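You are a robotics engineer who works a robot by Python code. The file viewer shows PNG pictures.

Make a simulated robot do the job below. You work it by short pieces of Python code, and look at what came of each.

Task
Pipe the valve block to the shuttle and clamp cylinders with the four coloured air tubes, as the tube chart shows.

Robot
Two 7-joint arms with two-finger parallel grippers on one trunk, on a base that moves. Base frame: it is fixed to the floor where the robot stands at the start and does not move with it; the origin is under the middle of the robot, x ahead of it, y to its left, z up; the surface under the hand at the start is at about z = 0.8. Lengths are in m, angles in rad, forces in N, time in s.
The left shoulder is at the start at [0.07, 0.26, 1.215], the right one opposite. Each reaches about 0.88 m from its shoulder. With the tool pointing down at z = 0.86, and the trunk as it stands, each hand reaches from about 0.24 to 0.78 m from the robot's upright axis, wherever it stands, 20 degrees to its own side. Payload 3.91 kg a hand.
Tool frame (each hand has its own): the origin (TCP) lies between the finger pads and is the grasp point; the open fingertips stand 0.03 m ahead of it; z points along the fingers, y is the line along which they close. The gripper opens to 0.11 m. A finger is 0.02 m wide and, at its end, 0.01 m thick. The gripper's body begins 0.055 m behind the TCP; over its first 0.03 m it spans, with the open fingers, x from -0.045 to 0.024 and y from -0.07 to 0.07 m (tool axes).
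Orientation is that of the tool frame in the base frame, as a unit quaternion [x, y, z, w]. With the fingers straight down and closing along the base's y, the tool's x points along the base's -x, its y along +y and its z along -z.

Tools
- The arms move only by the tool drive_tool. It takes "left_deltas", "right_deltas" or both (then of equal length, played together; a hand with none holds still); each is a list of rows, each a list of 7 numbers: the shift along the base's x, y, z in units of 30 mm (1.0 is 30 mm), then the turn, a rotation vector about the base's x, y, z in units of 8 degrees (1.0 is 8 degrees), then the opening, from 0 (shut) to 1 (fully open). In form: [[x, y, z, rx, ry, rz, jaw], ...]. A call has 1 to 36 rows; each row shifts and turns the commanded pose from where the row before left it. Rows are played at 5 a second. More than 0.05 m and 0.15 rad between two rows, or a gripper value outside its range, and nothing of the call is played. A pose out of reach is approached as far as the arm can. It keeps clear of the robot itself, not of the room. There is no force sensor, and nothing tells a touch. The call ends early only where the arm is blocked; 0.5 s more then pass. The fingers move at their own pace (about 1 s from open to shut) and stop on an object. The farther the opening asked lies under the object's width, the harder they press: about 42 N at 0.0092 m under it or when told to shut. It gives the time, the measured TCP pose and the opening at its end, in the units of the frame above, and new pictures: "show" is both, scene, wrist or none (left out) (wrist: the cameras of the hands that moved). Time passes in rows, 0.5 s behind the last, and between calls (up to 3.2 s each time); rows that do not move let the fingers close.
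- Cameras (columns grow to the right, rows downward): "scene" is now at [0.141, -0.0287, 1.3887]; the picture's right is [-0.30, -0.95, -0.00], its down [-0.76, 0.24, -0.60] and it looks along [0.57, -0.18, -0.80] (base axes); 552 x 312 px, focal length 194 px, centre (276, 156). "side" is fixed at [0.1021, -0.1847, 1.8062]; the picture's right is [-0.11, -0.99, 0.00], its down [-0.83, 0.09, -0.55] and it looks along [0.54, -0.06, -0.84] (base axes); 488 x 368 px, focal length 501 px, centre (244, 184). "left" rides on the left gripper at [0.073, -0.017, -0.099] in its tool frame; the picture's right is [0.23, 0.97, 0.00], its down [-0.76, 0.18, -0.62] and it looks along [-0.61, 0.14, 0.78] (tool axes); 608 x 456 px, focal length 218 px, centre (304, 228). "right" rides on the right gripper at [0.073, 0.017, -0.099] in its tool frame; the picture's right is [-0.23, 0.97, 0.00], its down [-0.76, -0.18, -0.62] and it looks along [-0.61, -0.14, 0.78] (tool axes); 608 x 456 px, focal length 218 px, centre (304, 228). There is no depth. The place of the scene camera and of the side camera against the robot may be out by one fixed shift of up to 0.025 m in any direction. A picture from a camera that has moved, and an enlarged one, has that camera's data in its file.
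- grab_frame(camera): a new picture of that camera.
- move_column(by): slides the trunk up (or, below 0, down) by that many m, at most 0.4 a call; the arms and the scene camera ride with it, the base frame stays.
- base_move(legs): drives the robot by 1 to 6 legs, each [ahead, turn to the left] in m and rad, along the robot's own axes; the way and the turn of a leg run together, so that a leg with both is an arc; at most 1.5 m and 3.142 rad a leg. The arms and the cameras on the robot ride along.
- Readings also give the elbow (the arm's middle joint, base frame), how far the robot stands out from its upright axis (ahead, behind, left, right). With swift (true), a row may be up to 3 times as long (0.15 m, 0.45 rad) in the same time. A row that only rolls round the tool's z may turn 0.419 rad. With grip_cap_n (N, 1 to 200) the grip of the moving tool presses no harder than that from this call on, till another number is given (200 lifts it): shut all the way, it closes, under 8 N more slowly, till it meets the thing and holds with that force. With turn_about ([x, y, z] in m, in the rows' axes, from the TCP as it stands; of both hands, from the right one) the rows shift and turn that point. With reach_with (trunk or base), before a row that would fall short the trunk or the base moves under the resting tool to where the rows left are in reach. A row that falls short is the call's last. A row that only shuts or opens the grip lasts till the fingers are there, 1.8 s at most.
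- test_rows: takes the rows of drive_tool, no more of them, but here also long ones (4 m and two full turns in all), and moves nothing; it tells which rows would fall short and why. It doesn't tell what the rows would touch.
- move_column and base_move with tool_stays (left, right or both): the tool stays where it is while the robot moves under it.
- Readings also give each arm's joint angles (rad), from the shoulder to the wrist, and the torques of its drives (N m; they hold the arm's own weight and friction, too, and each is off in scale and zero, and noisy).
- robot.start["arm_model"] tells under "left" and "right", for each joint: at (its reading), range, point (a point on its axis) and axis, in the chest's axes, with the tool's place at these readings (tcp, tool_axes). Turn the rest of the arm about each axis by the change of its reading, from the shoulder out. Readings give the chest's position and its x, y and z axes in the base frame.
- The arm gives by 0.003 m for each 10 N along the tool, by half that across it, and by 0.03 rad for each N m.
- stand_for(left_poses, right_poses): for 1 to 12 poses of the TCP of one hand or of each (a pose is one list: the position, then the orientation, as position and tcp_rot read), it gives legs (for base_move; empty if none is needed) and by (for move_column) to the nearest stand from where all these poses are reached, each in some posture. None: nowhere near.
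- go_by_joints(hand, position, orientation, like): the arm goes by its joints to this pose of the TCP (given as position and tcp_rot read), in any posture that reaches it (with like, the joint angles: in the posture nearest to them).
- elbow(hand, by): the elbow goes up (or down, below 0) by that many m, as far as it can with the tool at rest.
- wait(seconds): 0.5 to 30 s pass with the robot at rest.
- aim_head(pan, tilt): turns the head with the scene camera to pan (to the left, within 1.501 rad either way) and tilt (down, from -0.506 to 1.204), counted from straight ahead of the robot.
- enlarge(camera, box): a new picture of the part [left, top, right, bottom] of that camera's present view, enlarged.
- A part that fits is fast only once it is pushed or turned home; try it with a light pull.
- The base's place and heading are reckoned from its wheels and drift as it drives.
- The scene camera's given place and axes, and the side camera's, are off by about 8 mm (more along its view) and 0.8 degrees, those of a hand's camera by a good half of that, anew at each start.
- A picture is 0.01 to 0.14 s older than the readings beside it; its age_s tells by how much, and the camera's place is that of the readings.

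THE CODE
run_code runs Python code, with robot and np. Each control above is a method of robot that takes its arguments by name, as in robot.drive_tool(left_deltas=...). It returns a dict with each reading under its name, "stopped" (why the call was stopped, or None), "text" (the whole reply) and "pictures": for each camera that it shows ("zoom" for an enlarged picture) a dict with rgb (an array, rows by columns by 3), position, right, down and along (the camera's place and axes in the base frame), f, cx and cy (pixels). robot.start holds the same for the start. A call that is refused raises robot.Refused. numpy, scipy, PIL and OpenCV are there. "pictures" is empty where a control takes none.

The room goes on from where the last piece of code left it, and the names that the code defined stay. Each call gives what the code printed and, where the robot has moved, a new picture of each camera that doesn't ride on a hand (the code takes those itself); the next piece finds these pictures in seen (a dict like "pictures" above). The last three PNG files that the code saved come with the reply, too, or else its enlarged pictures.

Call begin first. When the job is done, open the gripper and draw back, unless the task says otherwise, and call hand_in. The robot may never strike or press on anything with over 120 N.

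Request:
begin()

```text
The code runs in /workdir/runs/start0.
time: 0.0
left_position: [0.4576, 0.0133, 1.1883]
left_tcp_rot: [0.0, 1.0, 0.0, 0.0]
left_width: 0.1099
left_joint angles: [2.419, 0.01, -1.977, 1.693, -1.058, 0.794, -2.995]
left_joint torques: [23.7, 7.36, 7.39, -6.94, -0.19, -0.01, -0.06]
left_elbow: [0.3296, 0.2344, 1.4902]
right_position: [0.4618, -0.4273, 1.1788]
right_tcp_rot: [0.0, 1.0, 0.0, 0.0]
right_width: 0.11
right_joint angles: [-0.384, 2.513, 0.332, 1.855, -1.033, 0.735, 2.419]
right_joint torques: [19.32, 11.61, 3.56, -2.46, -0.05, 0.06, 0.17]
right_elbow: [0.2148, -0.4786, 1.4931]
trunk travel left (down, up): [-0.725, 0.215]
robot x, y, heading: [0.0008, 0.0007, -0.001]
stands out: [0.516, 0.284, 0.326, 0.556]
chest position: [-0.0006, -0.0006, 1.2146]
chest axes: [[1.0, 0.0, -0.0002], [0.0, 1.0, 0.0002], [0.0002, -0.0002, 1.0]]
head pan, tilt: [-0.304, 0.929]
at 0 s; pictures: scene, side
```

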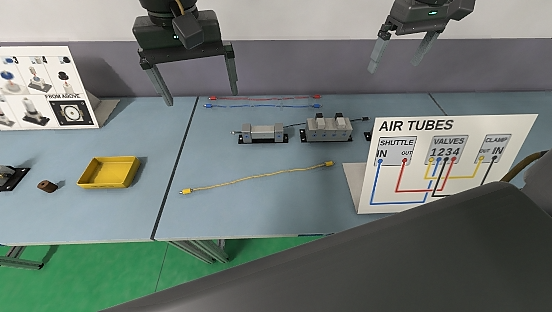

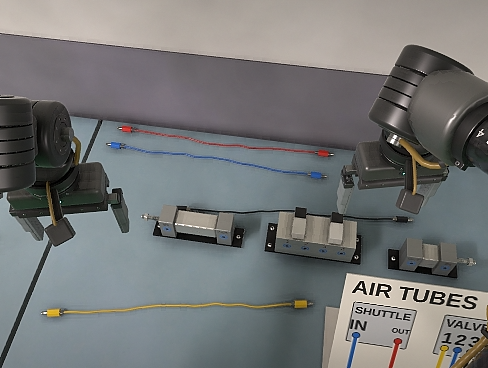

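```python
from PIL import Image
def save(p,name): 
    Image.fromarray(p['rgb'] if isinstance(p,dict) else p).save(name)
print(robot.start.keys())
print(robot.start['arm_model'])
r=robot.enlarge(camera='scene',box=[350,100,552,225]); save(r['pictures']['zoom'],'a.png')
print(r['text'])
r=robot.enlarge(camera='side',box=[130,180,310,290]); save(r['pictures']['zoom'],'b.png')
r=robot.enlarge(camera='side',box=[310,190,488,300]); save(r['pictures']['zoom'],'c.png')
```

```text
dict_keys(['stopped', 'text', 'time', 'left_position', 'left_tcp_rot', 'left_width', 'left_joint angles', 'left_joint torques', 'left_elbow', 'right_position', 'right_tcp_rot', 'right_width', 'right_joint angles', 'right_joint torques', 'right_elbow', 'trunk travel left (down, up)', 'robot x, y, heading', 'stands out', 'chest position', 'chest axes', 'head pan, tilt', 'pictures', 'arm_model'])
{'left': {'at': [2.4185, 0.0103, -1.97746, 1.69297, -1.05819, 0.79412, -2.99568], 'range': [[-1.15192, 2.96706], [-0.40143, 2.56563], [-2.56563, 2.56563], [0.03491, 2.51327], [-1.46608, 1.46608], [-2.00713, 2.00713], [-3.00197, 3.00197]], 'point': [[0.0698, 0.188, 0.0001], [0.0698, 0.2604, 0.0], [0.1449, 0.2615, 0.0852], [0.3295, 0.2358, 0.2759], [0.4021, 0.0208, 0.2182], [0.4568, 0.0128, 0.1638], [0.4568, 0.0128, 0.1088]], 'axis': [[0.0, -1.0, 0.0002], [-0.7498, 0.0001, 0.6616], [-0.6616, -0.0104, -0.7498], [0.686, 0.3954, -0.6108], [-0.6935, 0.1016, -0.7132], [0.1449, 0.9895, 0.0001], [0.0001, -0.0001, 1.0]], 'slides': [False, False, False, False, False, False, False], 'tcp': [0.4568, 0.0128, -0.0262], 'tool_axes': [[-1.0, -0.0005, 0.0001], [-0.0005, 1.0, 0.0001], [-0.0001, 0.0001, -1.0]]}, 'right': {'at': [-0.38345, 2.51275, 0.33144, 1.85546, -1.03358, 0.73461, 2.41938], 'range': [[-1.15192, 2.96706], [-0.40143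, 2.56563], [-2.56563, 2.56563], [0.03491, 2.51327], [-1.46608, 1.46608], [-2.00713, 2.00713], [-3.00197, 3.00197]], 'point': [[0.0698, -0.1876, 0.0001], [0.0698, -0.2599, 0.0001], [0.1041, -0.3267, 0.0853], [0.2137, -0.4743, 0.2785], [0.4225, -0.3926, 0.2112], [0.4615, -0.4269, 0.1536], [0.4615, -0.427, 0.0986]], 'axis': [[0.0, -1.0, 0.0002], [-0.9274, 0.0001, 0.374], [0.3025, -0.5881, 0.7501], [-0.0938, 0.7648, 0.6375], [0.5567, -0.4905, 0.6704], [0.6611, 0.7503, 0.0], [0.0001, -0.0001, -1.0]], 'slides': [False, False, False, False, False, False, False], 'tcp': [0.4615, -0.427, -0.0364], 'tool_axes': [[-1.0, 0.0, -0.0001], [0.0, 1.0, -0.0001], [0.0001, -0.0001, -1.0]]}}
2.50 times; it has an f, cx and cy of its own
at 0 s; pictures: a.png, b.png, c.png
```

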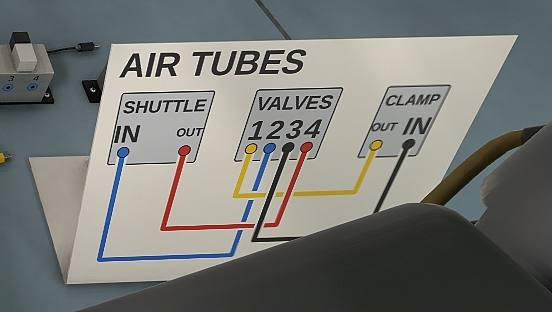

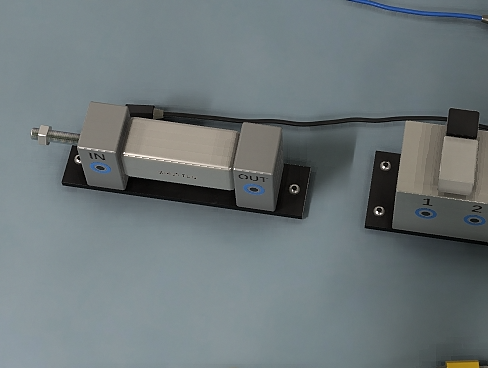

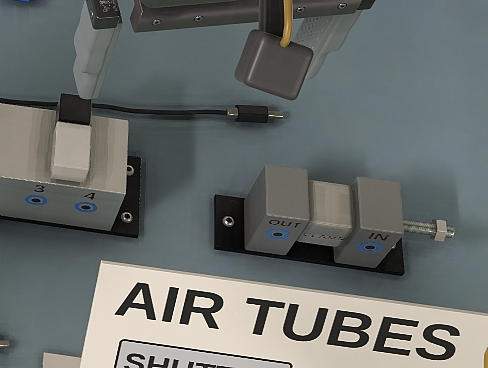

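```python
L=robot.grab_frame(camera='left')['pictures']['left']; save(L,'a.png')
R=robot.grab_frame(camera='right')['pictures']['right']; save(R,'b.png')
for p in (L,R,robot.start['pictures']['scene'],robot.start['pictures']['side']):
    print({k:v for k,v in p.items() if k!='rgb'})
r=robot.enlarge(camera='side',box=[90,110,350,200]); save(r['pictures']['zoom'],'c.png')
```

```text
{'position': array([ 0.3825, -0.0056,  1.2878]), 'right': array([-2.278e-01,  9.737e-01,  6.000e-04]), 'down': array([0.7617, 0.1777, 0.6231]), 'along': array([ 0.6065,  0.1423, -0.7822]), 'f': 217.5, 'cx': 304.0, 'cy': 228.0, 'age_s': 0.023}
{'position': array([ 0.3896, -0.411 ,  1.2783]), 'right': array([0.2272, 0.9738, 0.001 ]), 'down': array([ 0.7605, -0.178 ,  0.6244]), 'along': array([ 0.6083, -0.1411, -0.7811]), 'f': 217.5, 'cx': 304.0, 'cy': 228.0, 'age_s': 0.038}
{'position': array([ 0.141 , -0.0287,  1.3887]), 'right': array([-2.992e-01, -9.542e-01, -1.000e-04]), 'down': array([-0.7646,  0.2398, -0.5983]), 'along': array([ 0.5709, -0.1789, -0.8013]), 'f': 194.3, 'cx': 276.0, 'cy': 156.0, 'age_s': 0.038}
{'position': array([ 0.1021, -0.1847,  1.8062]), 'right': array([-0.1055, -0.9944,  0.    ]), 'down': array([-0.8336,  0.0885, -0.5453]), 'along': array([ 0.5422, -0.0575, -0.8383]), 'f': 501.1, 'cx': 244.0, 'cy': 184.0, 'age_s': 0.072}
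at 0 s; pictures: a.png, b.png, c.png
```

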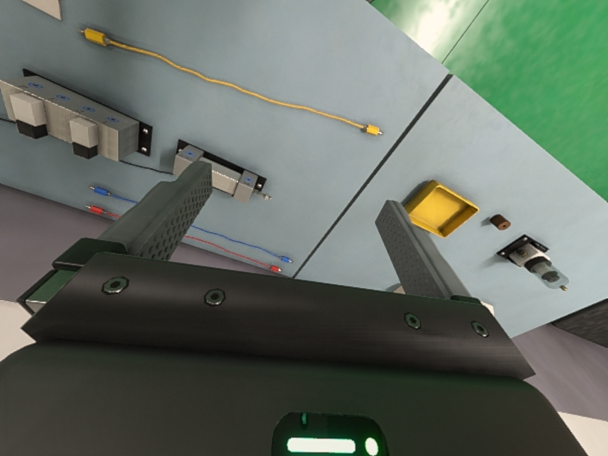

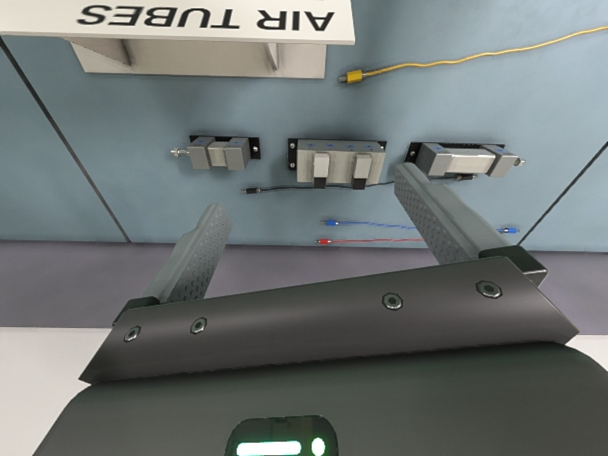

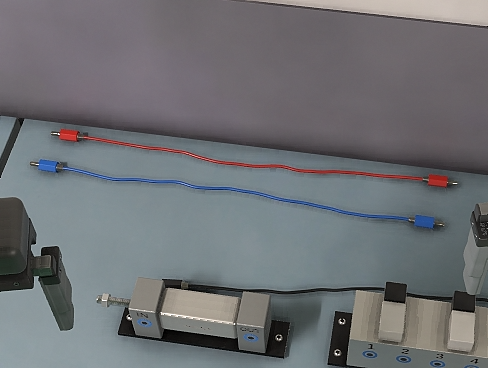

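```python
from scipy.spatial.transform import Rotation as Rot
import cv2
np.set_printoptions(precision=4,suppress=True)
def ray(p,u,v):
    d=p['along']+p['right']*(u-p['cx'])/p['f']+p['down']*(v-p['cy'])/p['f']
    return np.array(p['position']),d/np.linalg.norm(d)
def onz(p,u,v,z):
    o,d=ray(p,u,v); return o+d*(z-o[2])/d[2]
def onx(p,u,v,x):
    o,d=ray(p,u,v); return o+d*(x-o[0])/d[0]
def tri(obs):
    A=np.zeros((3,3));b=np.zeros(3);rs=[]
    for p,u,v in obs:
        o,d=ray(p,u,v);M=np.eye(3)-np.outer(d,d);A+=M;b+=M@o;rs.append((o,M))
    x=np.linalg.solve(A,b)
    return x,np.array([np.linalg.norm(M@(x-o)) for o,M in rs])
def proj(p,X):
    d=np.array(X)-p['position'];z=d@p['along']
    return np.array([p['cx']+p['f']*(d@p['right'])/z,p['cy']+p['f']*(d@p['down'])/z])
S=robot.start['pictures']['scene'];D=robot.start['pictures']['side']
print('yel R',tri([(L,95,37),(R,354,76),(D,301,304),(S,329,164)]))
print('yel L',tri([(L,373,130),(D,53,313),(S,187,191)]))
print('blue R',tri([(L,101,191),(R,331,222),(D,316,175),(S,316,106)]))
print('blue L',tri([(L,285,259),(R,510,230),(D,116,146),(S,209,106)]))
print('red R',tri([(L,96,210),(R,325,242),(D,323,154),(S,317,97)]))
print('red L',tri([(L,276,269),(D,127,129),(S,212,98)]))
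print('black R',tri([(R,252,190),(D,402,219)]))
print('black L',tri([(R,465,177),(D,182,208)]))
print('p1',tri([(L,112,118),(D,287,247),(R,371,148)]))
print('p4',tri([(L,37,87),(D,341,255),(R,309,146)]))
print('chart TL',tri([(S,374,118),(D,347,274),(R,354,43)]))
print('chart base far left',tri([(S,343,163),(D,326,307),(R,324,78)]))
for n,(u,v) in dict(shIN=(167,229),shOUT=(224,236),clOUT=(411,265),clIN=(446,269)).items(): print(n,onz(D,u,v,0.82))
print(onz(S,358,213,0.8), onz(S,300,236,0.8),onz(S,100,243,0.8), onz(D,200,132,0.8), onz(R,84,71,0.8))
```

```text
yel R (array([ 0.4403, -0.3306,  0.8282]), array([0.0046, 0.0047, 0.0066, 0.0155]))
yel L (array([0.4518, 0.1363, 0.8888]), array([0.0035, 0.0051, 0.0024]))
blue R (array([ 0.7455, -0.4182,  0.8244]), array([0.0044, 0.0049, 0.0059, 0.0134]))
blue L (array([0.8776, 0.0474, 0.8287]), array([0.0063, 0.0047, 0.0006, 0.01  ]))
red R (array([ 0.8043, -0.4463,  0.8276]), array([0.0031, 0.0011, 0.006 , 0.0098]))
red L (array([0.9161, 0.025 , 0.8425]), array([0.0084, 0.0055, 0.0072]))
black R (array([ 0.5411, -0.5372,  0.9552]), array([0.0022, 0.0022]))
black L (array([ 0.6857, -0.1053,  0.8232]), array([0.002, 0.002]))
p1 (array([ 0.5493, -0.3201,  0.8622]), array([0.003 , 0.0021, 0.0043]))
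p4 (array([ 0.525 , -0.4326,  0.853 ]), array([0.0013, 0.0025, 0.0013]))
chart TL (array([ 0.399 , -0.3716,  1.0657]), array([0.0142, 0.0085, 0.0073]))
chart base far left (array([ 0.4345, -0.3817,  0.8174]), array([0.0135, 0.0081, 0.0055]))
shIN [ 0.6396 -0.0699  0.82  ]
shOUT [ 0.6089 -0.1942  0.82  ]
clOUT [ 0.4984 -0.5835  0.82  ]
clIN [ 0.4817 -0.6544  0.82  ]
[ 0.2738 -0.3368  0.8   ] [ 0.2641 -0.14    0.8   ] [0.4161 0.4079 0.8   ] [ 0.9233 -0.1581  0.8   ] [ 0.3235 -0.798   0.8   ]
at 0 s; pictures: none, as the robot has not moved
```

```python
a=robot.aim_head(pan=0.0,tilt=1.2)['pictures']['scene']
b=robot.aim_head(pan=0.8,tilt=1.1)['pictures']['scene']
c=robot.aim_head(pan=-1.0,tilt=0.9)['pictures']['scene']
def up(img,k=2): return cv2.resize(img,None,fx=k,fy=k,interpolation=cv2.INTER_CUBIC)
save(up(a['rgb']),'a.png');save(up(b['rgb']),'b.png');save(up(c['rgb']),'c.png')
r=robot.aim_head(pan=-0.25,tilt=0.85);print(r['text'])
```

```text
time: 6.4
left_position: [0.4576, 0.0133, 1.1882]
left_tcp_rot: [0.0, 1.0, 0.0, 0.0]
left_width: 0.1099
left_joint angles: [2.419, 0.01, -1.977, 1.693, -1.058, 0.794, -2.995]
left_joint torques: [23.11, 7.2, 7.65, -6.9, -0.22, -0.12, -0.17]
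left_elbow: [0.3296, 0.2344, 1.4902]
right_position: [0.4618, -0.4273, 1.1788]
right_tcp_rot: [0.0, 1.0, 0.0, 0.0]
right_width: 0.11
right_joint angles: [-0.384, 2.513, 0.332, 1.855, -1.033, 0.735, 2.419]
right_joint torques: [19.05, 11.52, 3.31, -2.52, -0.13, 0.01, 0.18]
right_elbow: [0.2148, -0.4786, 1.4931]
trunk travel left (down, up): [-0.725, 0.215]
robot x, y, heading: [0.0008, 0.0007, -0.001]
stands out: [0.516, 0.284, 0.326, 0.556]
chest position: [-0.0006, -0.0006, 1.2146]
chest axes: [[1.0, 0.0, -0.0002], [0.0, 1.0, 0.0002], [0.0002, -0.0002, 1.0]]
head pan, tilt: [-0.251, 0.852]
at 6 s; pictures: scene, side, a.png, b.png, c.png
```

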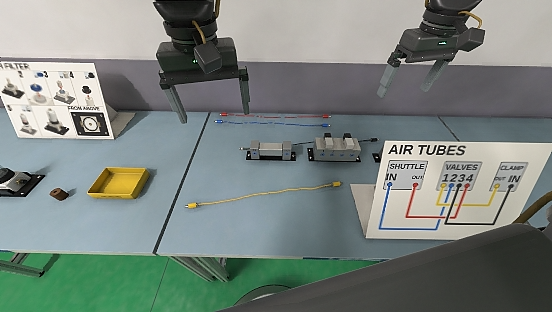

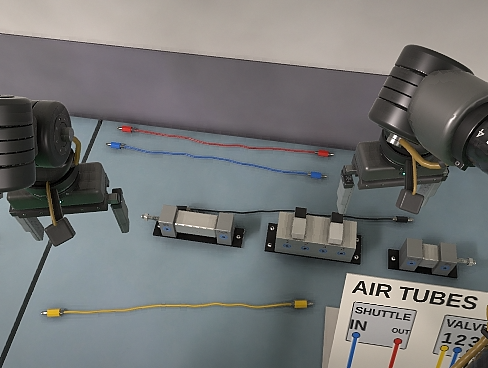

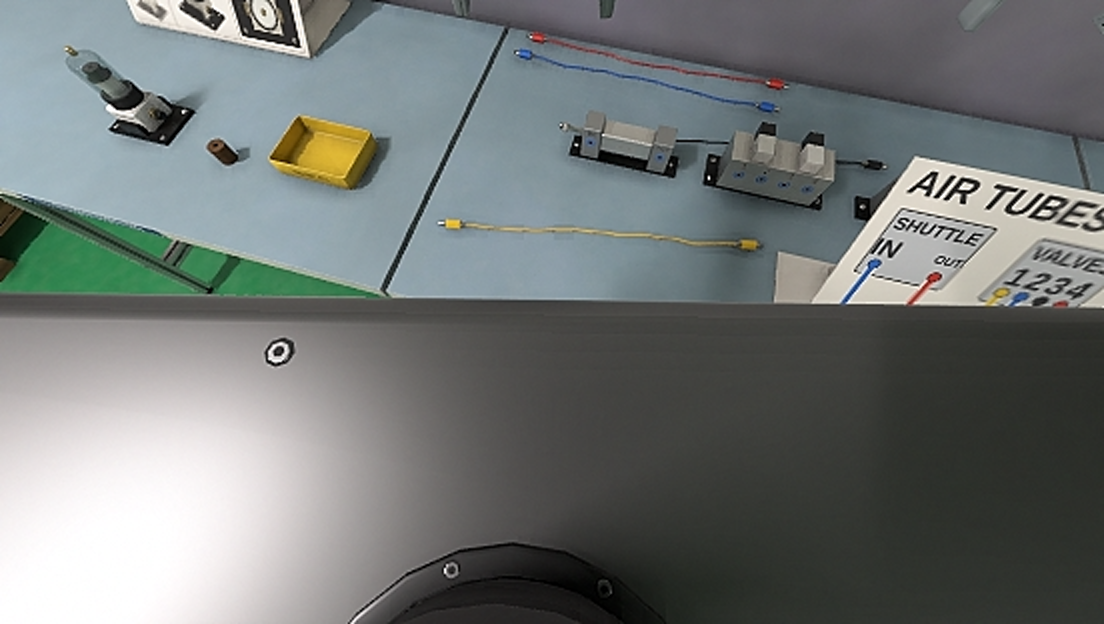

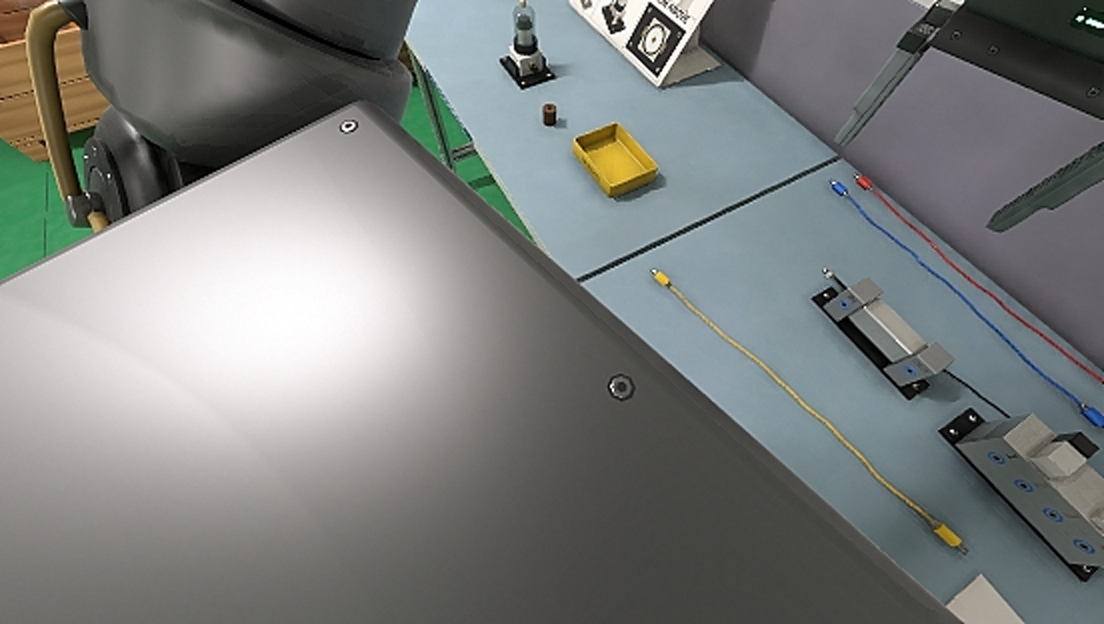

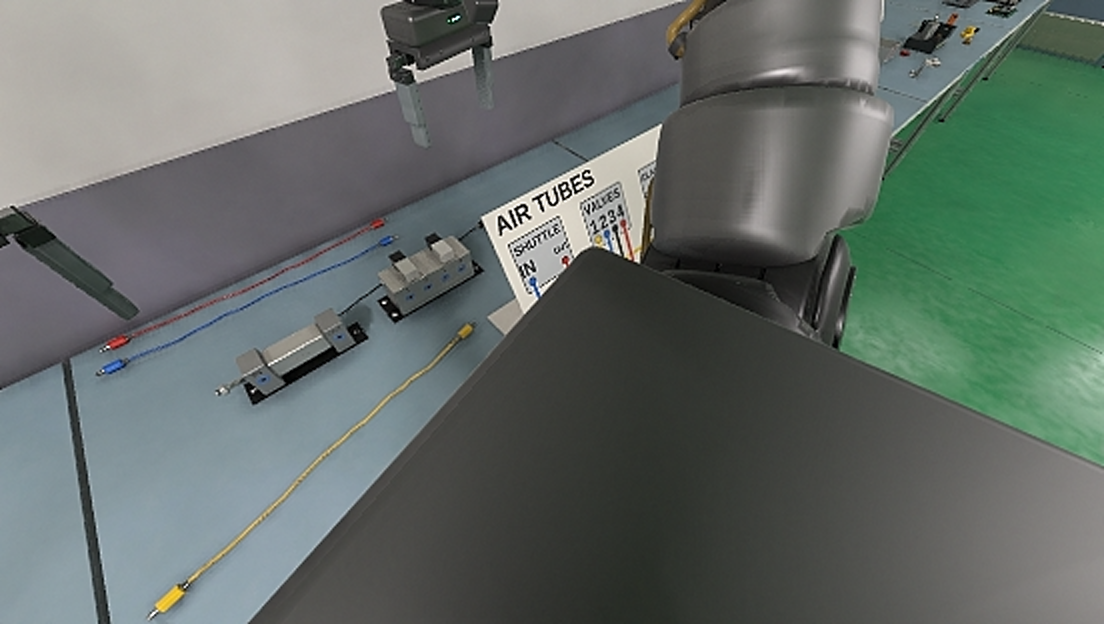

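```python
ST={'r':r}
def upd(r):
    if 'left_position' in r: ST['r']=r
    if r.get('stopped'): print('STOPPED:',r['stopped'])
    return r
def pose(h):
    r=ST['r'];return np.array(r[h+'_position']),Rot.from_quat(r[h+'_tcp_rot'])
def Rd(yaw_deg,pitch=0,roll=0):
    # pitch>0: fingers lean forward (toward tool -x)
    return Rot.from_euler('z',yaw_deg,degrees=True)*Rot.from_euler('y',-pitch,degrees=True)*Rot.from_euler('x',roll,degrees=True)*Rot.from_quat([0,1,0,0])
JAW={'left':1.0,'right':1.0}
def mkrows(p0,R0,p1,R1,jaw,step=0.03,astep=0.13,nmin=1):
    dp=np.array(p1)-p0; rv=(R1*R0.inv()).as_rotvec()
    n=max(nmin,int(np.ceil(np.linalg.norm(dp)/step)),int(np.ceil(np.linalg.norm(rv)/astep)))
    return [list(dp/n/0.03)+list(rv/n/np.radians(8))+[jaw] for i in range(n)]
def drive(h,rows,**kw):
    for i in range(0,len(rows),36):
        r=upd(robot.drive_tool(**{h+'_deltas':[[float(x) for x in q] for q in rows[i:i+36]]},**kw))
        if r['stopped']: break
    return r
def move(h,p=None,R=None,jaw=None,step=0.03,astep=0.13,nmin=1,quiet=False,**kw):
    p0,R0=pose(h)
    if p is None:p=p0
    if R is None:R=R0
    if jaw is not None: JAW[h]=jaw
    r=drive(h,mkrows(p0,R0,p,R,JAW[h],step,astep,nmin),**kw)
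    p1,R1=pose(h)
    if not quiet: print(h,'at',p1,'err mm',np.round((p1-p)*1000,1),'rot err deg',np.round(np.degrees((R1*R.inv()).as_rotvec()),2),'w',r[h+'_width'],'t',r['time'])
    return r
def test(h,p,R):
    p0,R0=pose(h)
    r=robot.test_rows(**{h+'_deltas':[[float(x) for x in q] for q in mkrows(p0,R0,p,R,JAW[h],0.06,0.25)]})
    print(r['text']);return r
PICS={}
def snap(cam,name=None,fn=None,k=1):
    p=robot.grab_frame(camera=cam)['pictures'][cam]
    if cam in('left','right'): p['tool']=pose(cam)
    p['cam']=cam
    if name:PICS[name]=p
    if fn: save(up(p['rgb'],k) if k!=1 else p,fn)
    return p
def zoom(cam,box,name=None,fn=None):
    p=robot.enlarge(camera=cam,box=[int(x) for x in box])['pictures']['zoom']
    if cam in('left','right'): p['tool']=pose(cam)
    p['cam']=cam
    if name:PICS[name]=p
    if fn: save(p,fn)
    return p
r=move('left',[0.50,-0.08,1.0],Rd(-14))
print(r['text'])
snap('left','l1','a.png',2)
```

```text
left at [ 0.498  -0.0727  1.014 ] err mm [-2.   7.3 14. ] rot err deg [0.24 0.09 1.26] w 0.1099 t 8.5
time: 8.5
left_position: [0.498, -0.0727, 1.014]
left_tcp_rot: [0.111, 0.994, 0.002, -0.001]
left_width: 0.1099
left_joint angles: [2.182, -0.337, -2.334, 1.484, -0.62, 0.646, -3.023]
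left_joint torques: [27.24, 11.01, 6.17, -6.45, -0.31, -0.23, -0.1]
left_elbow: [0.3697, 0.1126, 1.399]
left hand out of reach, approached as far as the arm can: row 8 (row 8: the arm would meet the robot's body; short by 0.015 m and 0.017 rad)
right_position: [0.4619, -0.4272, 1.1786]
right_tcp_rot: [0.0, 1.0, 0.0, 0.0]
right_width: 0.11
right_joint angles: [-0.387, 2.51, 0.332, 1.857, -1.031, 0.73, 2.421]
right_joint torques: [19.93, 12.13, 4.18, -1.99, -0.11, 0.13, 0.22]
right_elbow: [0.2147, -0.4782, 1.4911]
left joints allow a turn about the tool's z of: [0.0, -6.283]
trunk travel left (down, up): [-0.725, 0.215]
robot x, y, heading: [0.0008, 0.0007, -0.001]
stands out: [0.549, 0.284, 0.333, 0.556]
chest position: [0.0003, 0.0006, 1.217]
chest axes: [[1.0, 0.0, 0.0], [0.0, 1.0, -0.0001], [0.0, 0.0001, 1.0]]
head pan, tilt: [-0.251, 0.852]
at 8 s; pictures: scene, side, a.png
```

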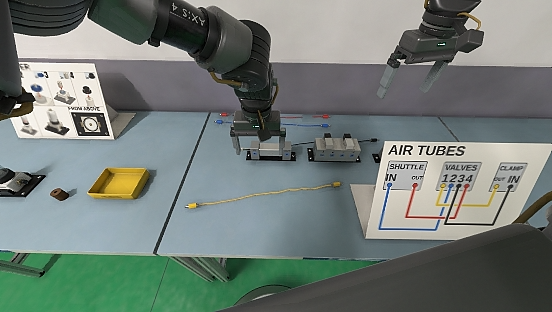

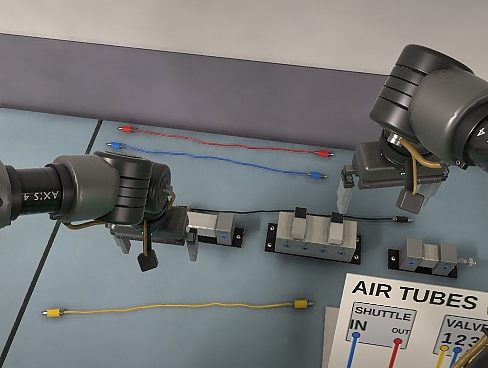

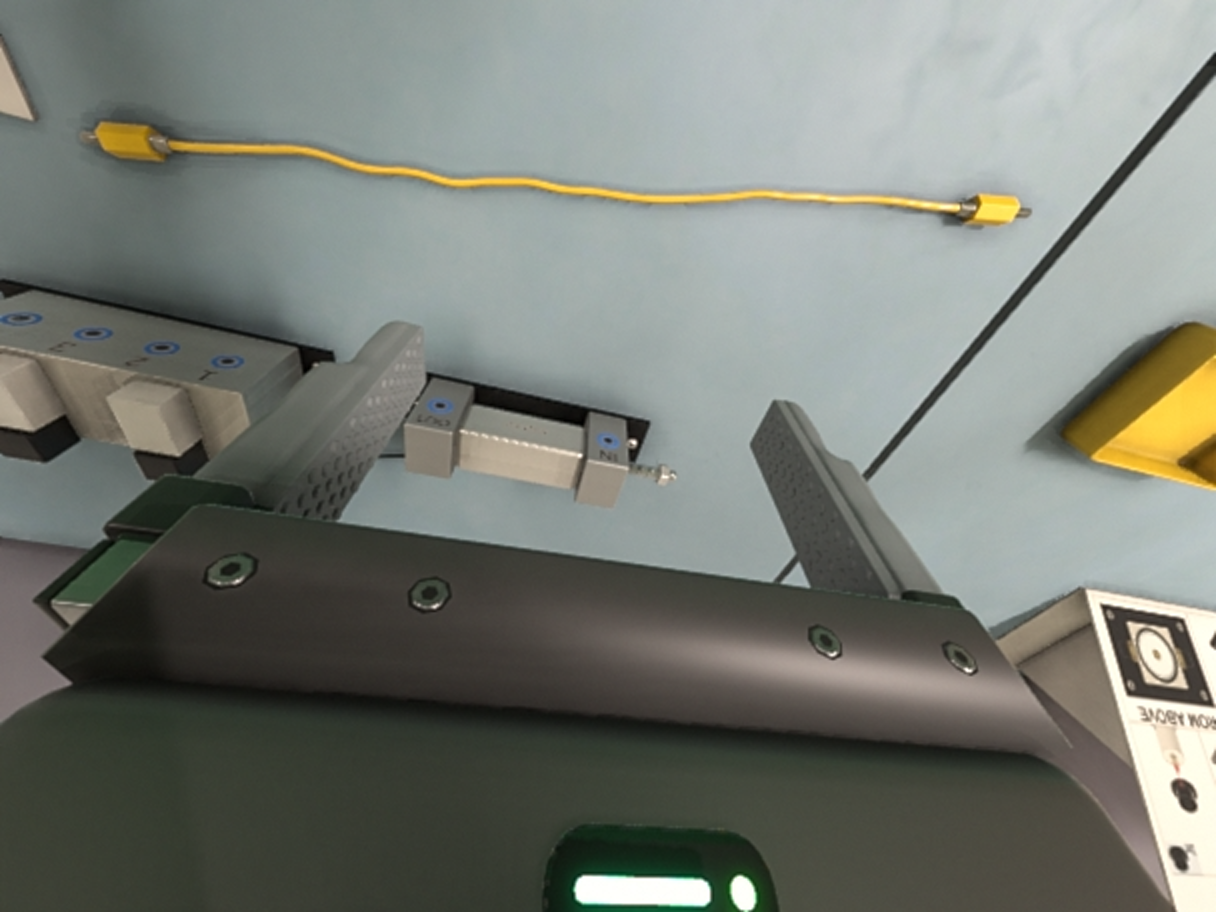

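```python
from scipy.optimize import least_squares
AM=robot.start['arm_model']
def fk(h,q,all=False):
    m=AM[h];R=np.eye(3);t=np.zeros(3);pts=[]
    for i in range(7):
        a=np.array(m['axis'][i]);a=a/np.linalg.norm(a);p=np.array(m['point'][i])
        pts.append(R@p+t)
        Ri=Rot.from_rotvec(a*(q[i]-m['at'][i])).as_matrix()
        t=R@(p-Ri@p)+t;R=R@Ri
    P=R@np.array(m['tcp'])+t;Rt=R@np.array(m['tool_axes']).T
    return (P,Rt,np.array(pts)) if all else (P,Rt)
def chest():
    r=ST['r'];return np.array(r['chest position']),np.array(r['chest axes']).T
for h in('left','right'):
    P,Rt,pts=fk(h,ST['r'][h+'_joint angles'],True);c,C=chest()
    print(C@P+c,pose(h)[0],Rot.from_matrix(C@Rt).as_quat(),pose(h)[1].as_quat());print(pts+c)
def ik(h,p,R,ch=None,N=30,seed=0,q0=None):
    c,C=ch if ch is not None else chest()
    pl=C.T@(np.array(p)-c);Rl=C.T@R.as_matrix()
    rg=np.array(AM[h]['range']);mid=rg.mean(1);half=(rg[:,1]-rg[:,0])/2
    rng=np.random.default_rng(seed);out=[]
    def f(q):
        P,Rt=fk(h,q)
        return np.r_[(P-pl)*100,Rot.from_matrix(Rt@Rl.T).as_rotvec()*30,0.3*((q-mid)/half)**3]
    for k in range(N):
        s=np.clip(q0,rg[:,0]+1e-3,rg[:,1]-1e-3) if (q0 is not None and k==0) else mid+half*rng.uniform(-.9,.9,7)
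        s=least_squares(f,s,bounds=(rg[:,0],rg[:,1]),max_nfev=60)
        if np.linalg.norm(s.fun[:6])<0.1 and not any(np.abs(s.x-o[0]).max()<0.25 for o in out):
            pts=fk(h,s.x,True)[2]
            out.append((s.x,np.min(half-np.abs(s.x-mid)),C@pts[3]+c))
    return sorted(out,key=lambda o:-o[1])
import time
t0=time.time()
for h,p in(('left',[0.6,-0.06,0.85]),('right',[0.52,-0.38,0.85])):
    for o in ik(h,p,Rd(-14),N=14): print(h,np.round(o[0],2),round(o[1],2),o[2])
print(time.time()-t0)
```

```text
[ 0.4981 -0.0724  1.0152] [ 0.498  -0.0727  1.014 ] [ 0.1111  0.9938  0.0024 -0.0003] [ 0.111   0.9938  0.002  -0.001 ]
[[ 0.0701  0.1886  1.2171]
 [ 0.0701  0.261   1.217 ]
 [ 0.1578  0.2234  1.2786]
 [ 0.3687  0.1147  1.4003]
 [ 0.4541 -0.058   1.2672]
 [ 0.4981 -0.0733  1.2052]
 [ 0.4981 -0.0731  1.1502]]
[ 0.4622 -0.4265  1.1786] [ 0.4619 -0.4272  1.1786] [-0.0002  1.      0.0004  0.0002] [0. 1. 0. 0.]
[[ 0.0701 -0.187   1.2171]
 [ 0.0701 -0.2593  1.2171]
 [ 0.1046 -0.3264  1.302 ]
 [ 0.2148 -0.4745  1.4945]
 [ 0.4232 -0.3926  1.4264]
 [ 0.4621 -0.4266  1.3686]
 [ 0.4621 -0.4266  1.3136]]
left [ 1.06 -0.38 -0.22  0.47 -1.14 -1.56  1.32] 0.02 [0.3893 0.1147 1.0727]
right [ 1.57  0.81 -1.96  1.62 -1.18 -0.02  2.62] 0.29 [ 0.3507 -0.5149  1.2063]
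right [ 1.66 -0.25  2.12  1.65  1.04  0.05 -2.71] 0.15 [ 0.4433 -0.1913  1.2341]
3.340223789215088
at 8 s; pictures: none, as the robot has not moved
```

```python
PICS['L0']=L;PICS['R0']=R
L['tool']=(np.array(robot.start['left_position']),Rot.from_quat(robot.start['left_tcp_rot']))
R['tool']=(np.array(robot.start['right_position']),Rot.from_quat(robot.start['right_tcp_rot']))
move('left',[0.55,0.15,1.12],Rd(0))
snap('left','l2','a.png',2)
move('right',[0.62,-0.45,1.15],Rd(-14))
snap('right','r1','b.png',2)
move('right',[0.62,-0.25,1.12],Rd(-14))
snap('right','r2','c.png',2)
print(ST['r']['text'])
```

```text
left at [0.53   0.0744 1.0844] err mm [-20.  -75.6 -35.6] rot err deg [-0.46 -0.23 -4.36] w 0.1099 t 10.3
right at [ 0.5827 -0.4449  1.1552] err mm [-37.3   5.1   5.2] rot err deg [-0.01 -0.11  3.09] w 0.11 t 11.9
right at [ 0.5875 -0.417   1.148 ] err mm [ -32.5 -167.    28. ] rot err deg [ 0.14 -0.71  2.64] w 0.11 t 12.7
time: 12.7
left_position: [0.529, 0.0734, 1.0849]
left_tcp_rot: [0.037, 0.999, -0.003, 0.003]
left_width: 0.1099
left_joint angles: [2.395, -0.073, -2.552, 1.707, -0.445, 0.695, -3.019]
left_joint torques: [27.19, 6.7, 4.66, -7.06, -0.2, -0.03, -0.07]
left_elbow: [0.3455, 0.2148, 1.472]
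right_position: [0.5875, -0.417, 1.148]
right_tcp_rot: [0.099, 0.995, 0.002, 0.006]
right_width: 0.11
right_joint angles: [-0.897, 2.56, 0.831, 1.236, -1.449, 0.62, 2.257]
right_joint torques: [28.35, 7.1, 3.8, -1.32, -0.01, 0.19, 0.2]
right_elbow: [0.3371, -0.4484, 1.4047]
right hand out of reach, approached as far as the arm can: row 2 (row 2: joint 2, 5 at its end (1 is at the shoulder); short by 0.028 m and 0.017 rad)
right joints allow a turn about the tool's z of: [0.698, -5.236]
trunk travel left (down, up): [-0.725, 0.215]
robot x, y, heading: [0.0008, 0.0007, -0.001]
stands out: [0.638, 0.284, 0.323, 0.531]
chest position: [0.0004, -0.0001, 1.2144]
chest axes: [[1.0, 0.0, -0.0003], [0.0, 1.0, 0.0005], [0.0003, -0.0005, 1.0]]
head pan, tilt: [-0.251, 0.852]
at 13 s; pictures: scene, side, a.png, b.png, c.png
```

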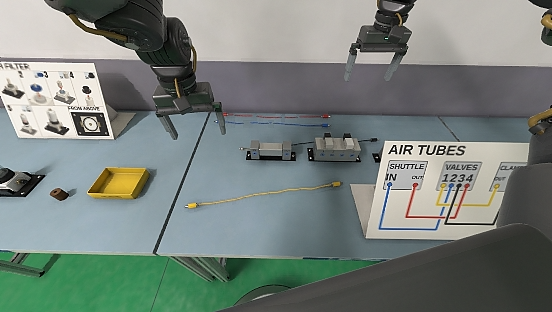

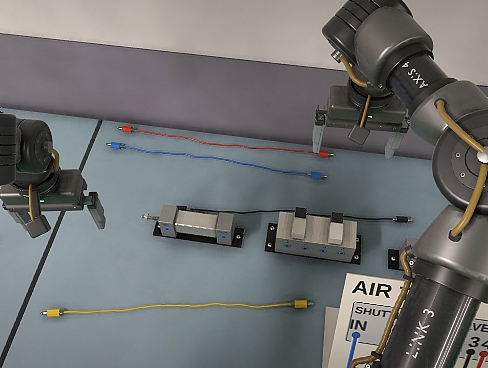

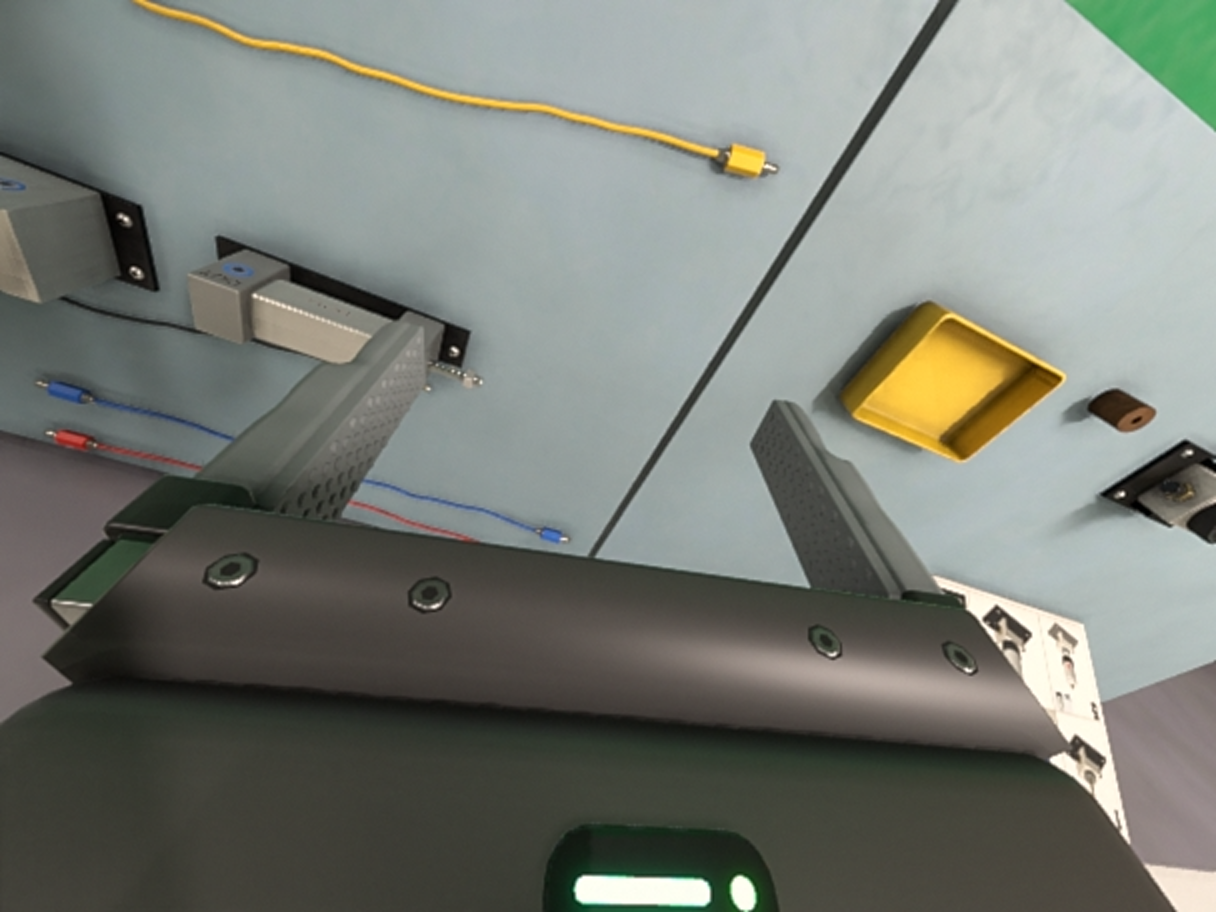

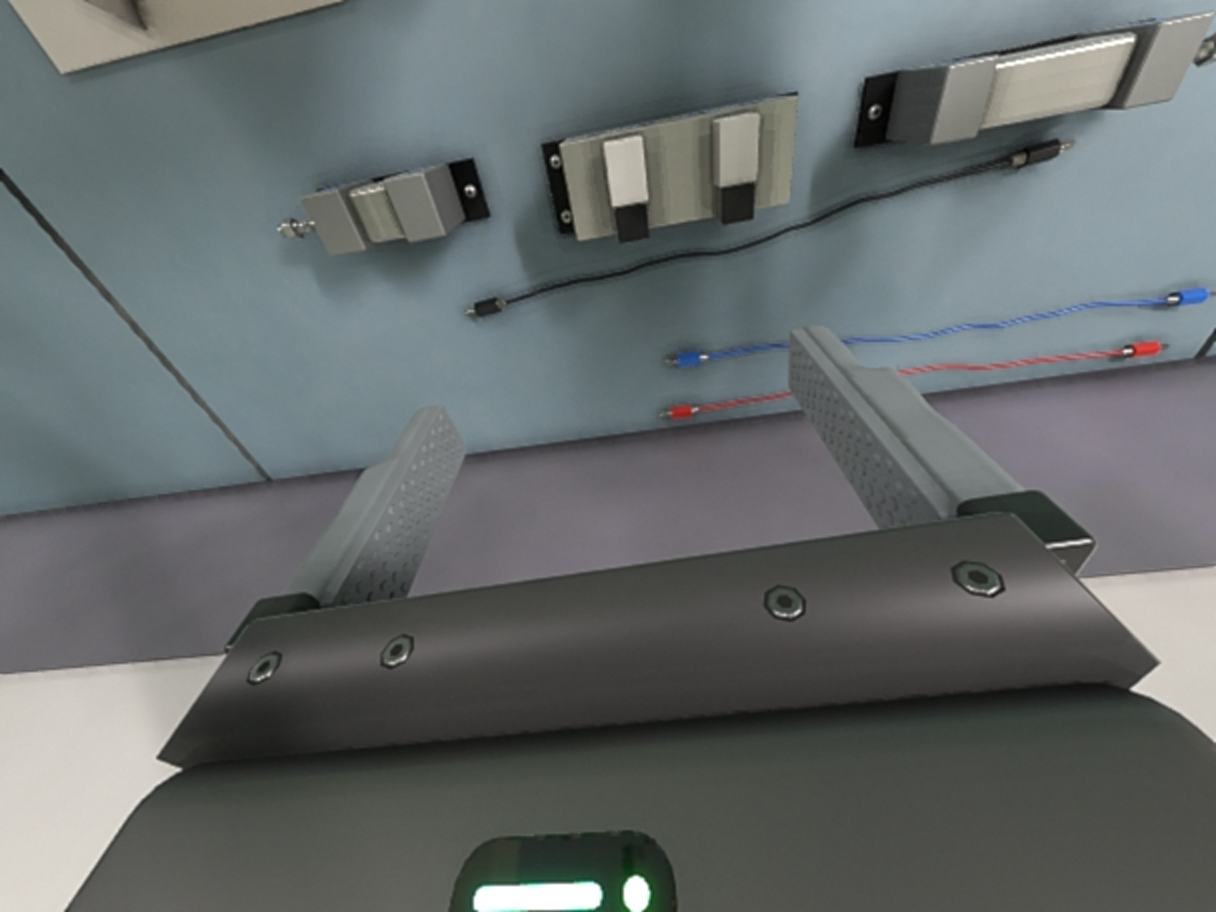

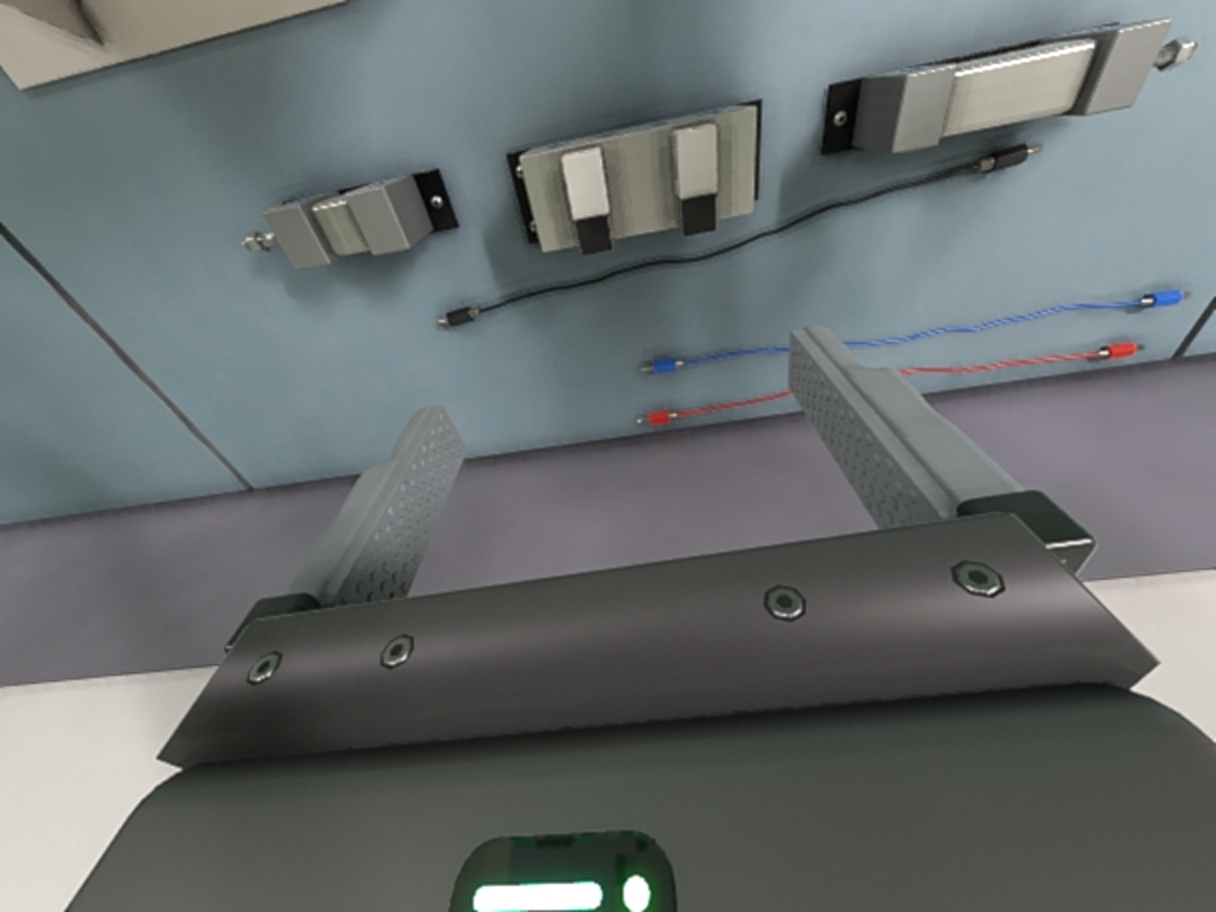

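```python
r1,r2,l1,l2=[PICS[k] for k in('r1','r2','l1','l2')]
def T(name,obs):
    x,e=tri(obs);print(name,x,'nt',np.round(nt(x),4),'res mm',np.round(e*1000,1));return x
YAW=-14
def nt(x):
    return Rot.from_euler('z',-YAW,degrees=True).apply(x)
def W(n,t,z): return Rot.from_euler('z',YAW,degrees=True).apply([n,t,z])
T('yelL',[(L,373,130),(l1,995/2,209/2),(l2,745/2,161/2)])
T('yelR',[(L,95,37),(l1,127/2,141/2),(R,354,76)])
T('blueR',[(L,101,191),(l2,66/2,392/2),(R,331,222),(r1,689/2,359/2)])
T('blueL',[(L,285,259),(l2,553/2,535/2),(R,510,230),(r1,1193/2,296/2)])
T('redR',[(L,96,210),(l2,71/2,439/2),(R,325,242),(r1,681/2,412/2)])
T('redL',[(L,276,269),(r2,1123/2,350/2),(r1,1146/2,349/2)])
T('blackR',[(R,252,190),(r1,487/2,307/2),(r2,459/2,317/2)])
T('blackL',[(R,465,177),(r1,1043/2,152/2),(r2,1011/2,157/2)])
T('shOUT',[(l1,440/2,405/2),(l2,238/2,270/2)])
T('p1',[(L,112,118),(l1,227/2,361/2),(l2,8/2,185/2)])
T('chart base corner R',[(R,84,71),(r1,62/2,74/2),(r2,21/2,90/2)])
T('chart base corner L',[(R,324,78),(L,60,20),(l1,36/2,120/2)])
T('seam/back L',[(R,518,245),(r1,1197/2,357/2),(L,293,277)])
T('seam/back R',[(R,129,242),(r1,270/2,479/2)])
T('chart TL',[(S,374,118),(D,347,274),(R,354,43)])
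# wall line: planes through the white/purple boundary
def plane(p,a,b):
    o,d1=ray(p,*a);_,d2=ray(p,*b);n=np.cross(d1,d2);n/=np.linalg.norm(n);return n,n@o
pl=[plane(R,(0,327),(608,328)),plane(r1,(0,673/2),(608,566/2)),plane(D,(0,33),(370,71)),plane(S,(0,41),(552,39))]
for t in(-0.4,0.1):
    A=np.array([nt(n)[[0,2]] for n,d in pl]);b=np.array([d-nt(n)[1]*t for n,d in pl]);print('wall line',t,np.linalg.lstsq(A,b,rcond=None)[:2])
```

```text
yelL [0.4671 0.1585 0.8181] nt [0.4148 0.2668 0.8181] res mm [0.1 1.3 1.4]
yelR [ 0.4366 -0.334   0.8253] nt [ 0.5044 -0.2185  0.8253] res mm [1.4 1.8 1. ]
blueR [ 0.742  -0.4191  0.8248] nt [ 0.8214 -0.2271  0.8248] res mm [1.4 0.5 2.2 2.9]
blueL [0.8812 0.0531 0.82  ] nt [0.8422 0.2647 0.82  ] res mm [3.4 3.  2.2 5.1]
redR [ 0.8025 -0.4469  0.8275] nt [ 0.8868 -0.2394  0.8275] res mm [1.7 1.9 0.4 1.5]
redL [0.9311 0.0301 0.822 ] nt [0.8961 0.2544 0.822 ] res mm [1.6 0.9 2.5]
blackR [ 0.6117 -0.5915  0.8088] nt [ 0.7366 -0.426   0.8088] res mm [0.2 0.8 0.6]
blackL [ 0.6856 -0.1009  0.8227] nt [0.6897 0.0679 0.8227] res mm [3.8 2.8 1.2]
shOUT [ 0.5862 -0.1929  0.8505] nt [ 0.6155 -0.0454  0.8505] res mm [1.5 1.5]
p1 [ 0.5553 -0.333   0.8421] nt [ 0.6194 -0.1888  0.8421] res mm [1.4 1.1 1.2]
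chart base corner R [ 0.3236 -0.7947  0.8018] nt [ 0.5062 -0.6928  0.8018] res mm [1.5 0.9 0.7]
chart base corner L [ 0.428  -0.3842  0.8181] nt [ 0.5083 -0.2693  0.8181] res mm [1.4 2.2 2.4]
seam/back L [0.9649 0.0943 0.815 ] nt [0.9134 0.3249 0.815 ] res mm [10.1  9.4  1.9]
seam/back R [ 0.6959 -1.0146  0.7977] nt [ 0.9207 -0.8161  0.7977] res mm [1.9 1.9]
chart TL [ 0.399  -0.3716  1.0657] nt [ 0.477  -0.264   1.0657] res mm [14.2  8.5  7.3]
wall line -0.4 (array([0.9558, 1.0417]), array([0.]))
wall line 0.1 (array([0.9486, 1.0502]), array([0.0002]))
at 13 s; pictures: none, as the robot has not moved
```

```python
move('left',[0.50,0.15,1.08],Rd(80))
move('left',[0.50,0.15,1.08],Rd(170))
move('left',[0.46,0.15,1.08],Rd(185,pitch=15))
snap('left','l3','a.png',2)
print(ST['r']['text'])
```

```text
left at [0.5028 0.1499 1.0781] err mm [ 2.8 -0.1 -1.9] rot err deg [-0.15  0.18  0.34] w 0.1099 t 15.6
left at [0.5003 0.1501 1.0807] err mm [0.3 0.1 0.7] rot err deg [ 0.1  -0.12 -0.21] w 0.1099 t 18.7
left at [0.458  0.1522 1.0801] err mm [-2.   2.2  0.1] rot err deg [-0.14  0.07  0.11] w 0.1099 t 19.7
time: 19.7
left_position: [0.458, 0.1522, 1.0801]
left_tcp_rot: [0.99, 0.044, -0.131, 0.007]
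left_width: 0.1099
left_joint angles: [2.117, 0.342, -1.995, 1.833, -1.225, 0.7, -0.026]
left_joint torques: [27.55, -1.52, 9.85, -4.66, -0.31, 0.31, -0.12]
left_elbow: [0.3886, 0.3622, 1.3944]
right_position: [0.5872, -0.4167, 1.1483]
right_tcp_rot: [0.099, 0.995, 0.003, 0.005]
right_width: 0.11
right_joint angles: [-0.895, 2.562, 0.829, 1.232, -1.45, 0.621, 2.253]
right_joint torques: [29.18, 7.52, 3.94, -1.36, -0.01, -0.03, 0.19]
right_elbow: [0.3413, -0.4498, 1.4026]
left joints allow a turn about the tool's z of: [3.142, -2.967]
trunk travel left (down, up): [-0.725, 0.215]
robot x, y, heading: [0.0008, 0.0007, -0.001]
stands out: [0.637, 0.284, 0.431, 0.53]
chest position: [0.0001, -0.0005, 1.2145]
chest axes: [[1.0, 0.0, 0.0], [0.0, 1.0, 0.0], [0.0, 0.0, 1.0]]
head pan, tilt: [-0.251, 0.852]
at 20 s; pictures: scene, side, a.png
```

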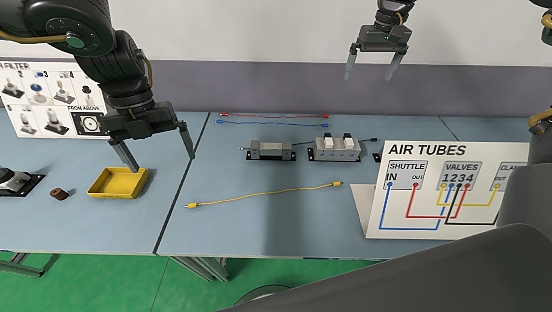

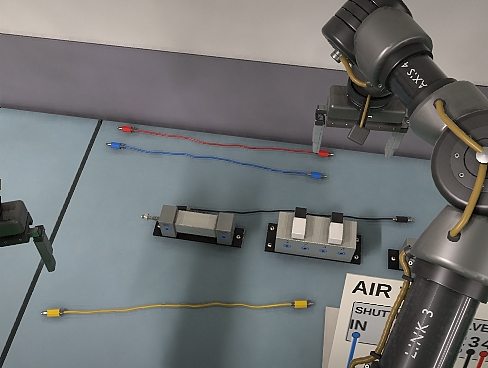

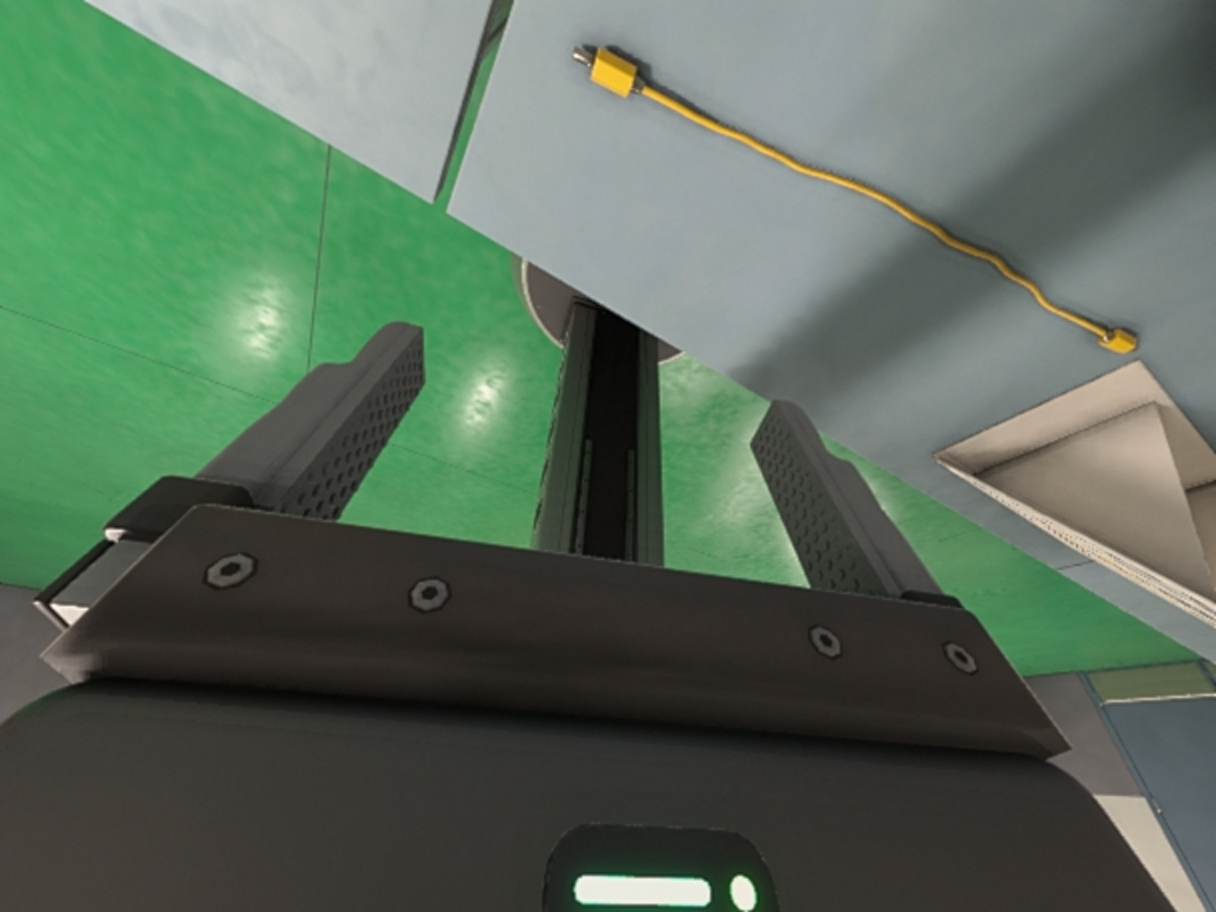

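```python
l3=PICS['l3']
for uv in[(447,212),(770,400),(935,456),(1140,360)]: print(nt(onz(l3,uv[0]/2,uv[1]/2,0.812)))
print('col foot',onz(l3,575/2,300/2,0.25),onz(l3,515/2,260/2,0.25))
move('left',[0.46,0.2,1.1],Rd(195,pitch=50))
snap('left','l4','a.png',2)
```

```text
[0.284  0.3454 0.812 ]
[ 0.2835 -0.0119  0.812 ]
[ 0.331  -0.2496  0.812 ]
[ 0.5153 -0.2475  0.812 ]
col foot [-0.0607  0.1157  0.25  ] [-0.0097  0.2657  0.25  ]
left at [0.461  0.1992 1.0991] err mm [ 1.  -0.8 -0.9] rot err deg [-0.28  0.1   0.21] w 0.1099 t 21.4
at 21 s; pictures: scene, side, a.png
```

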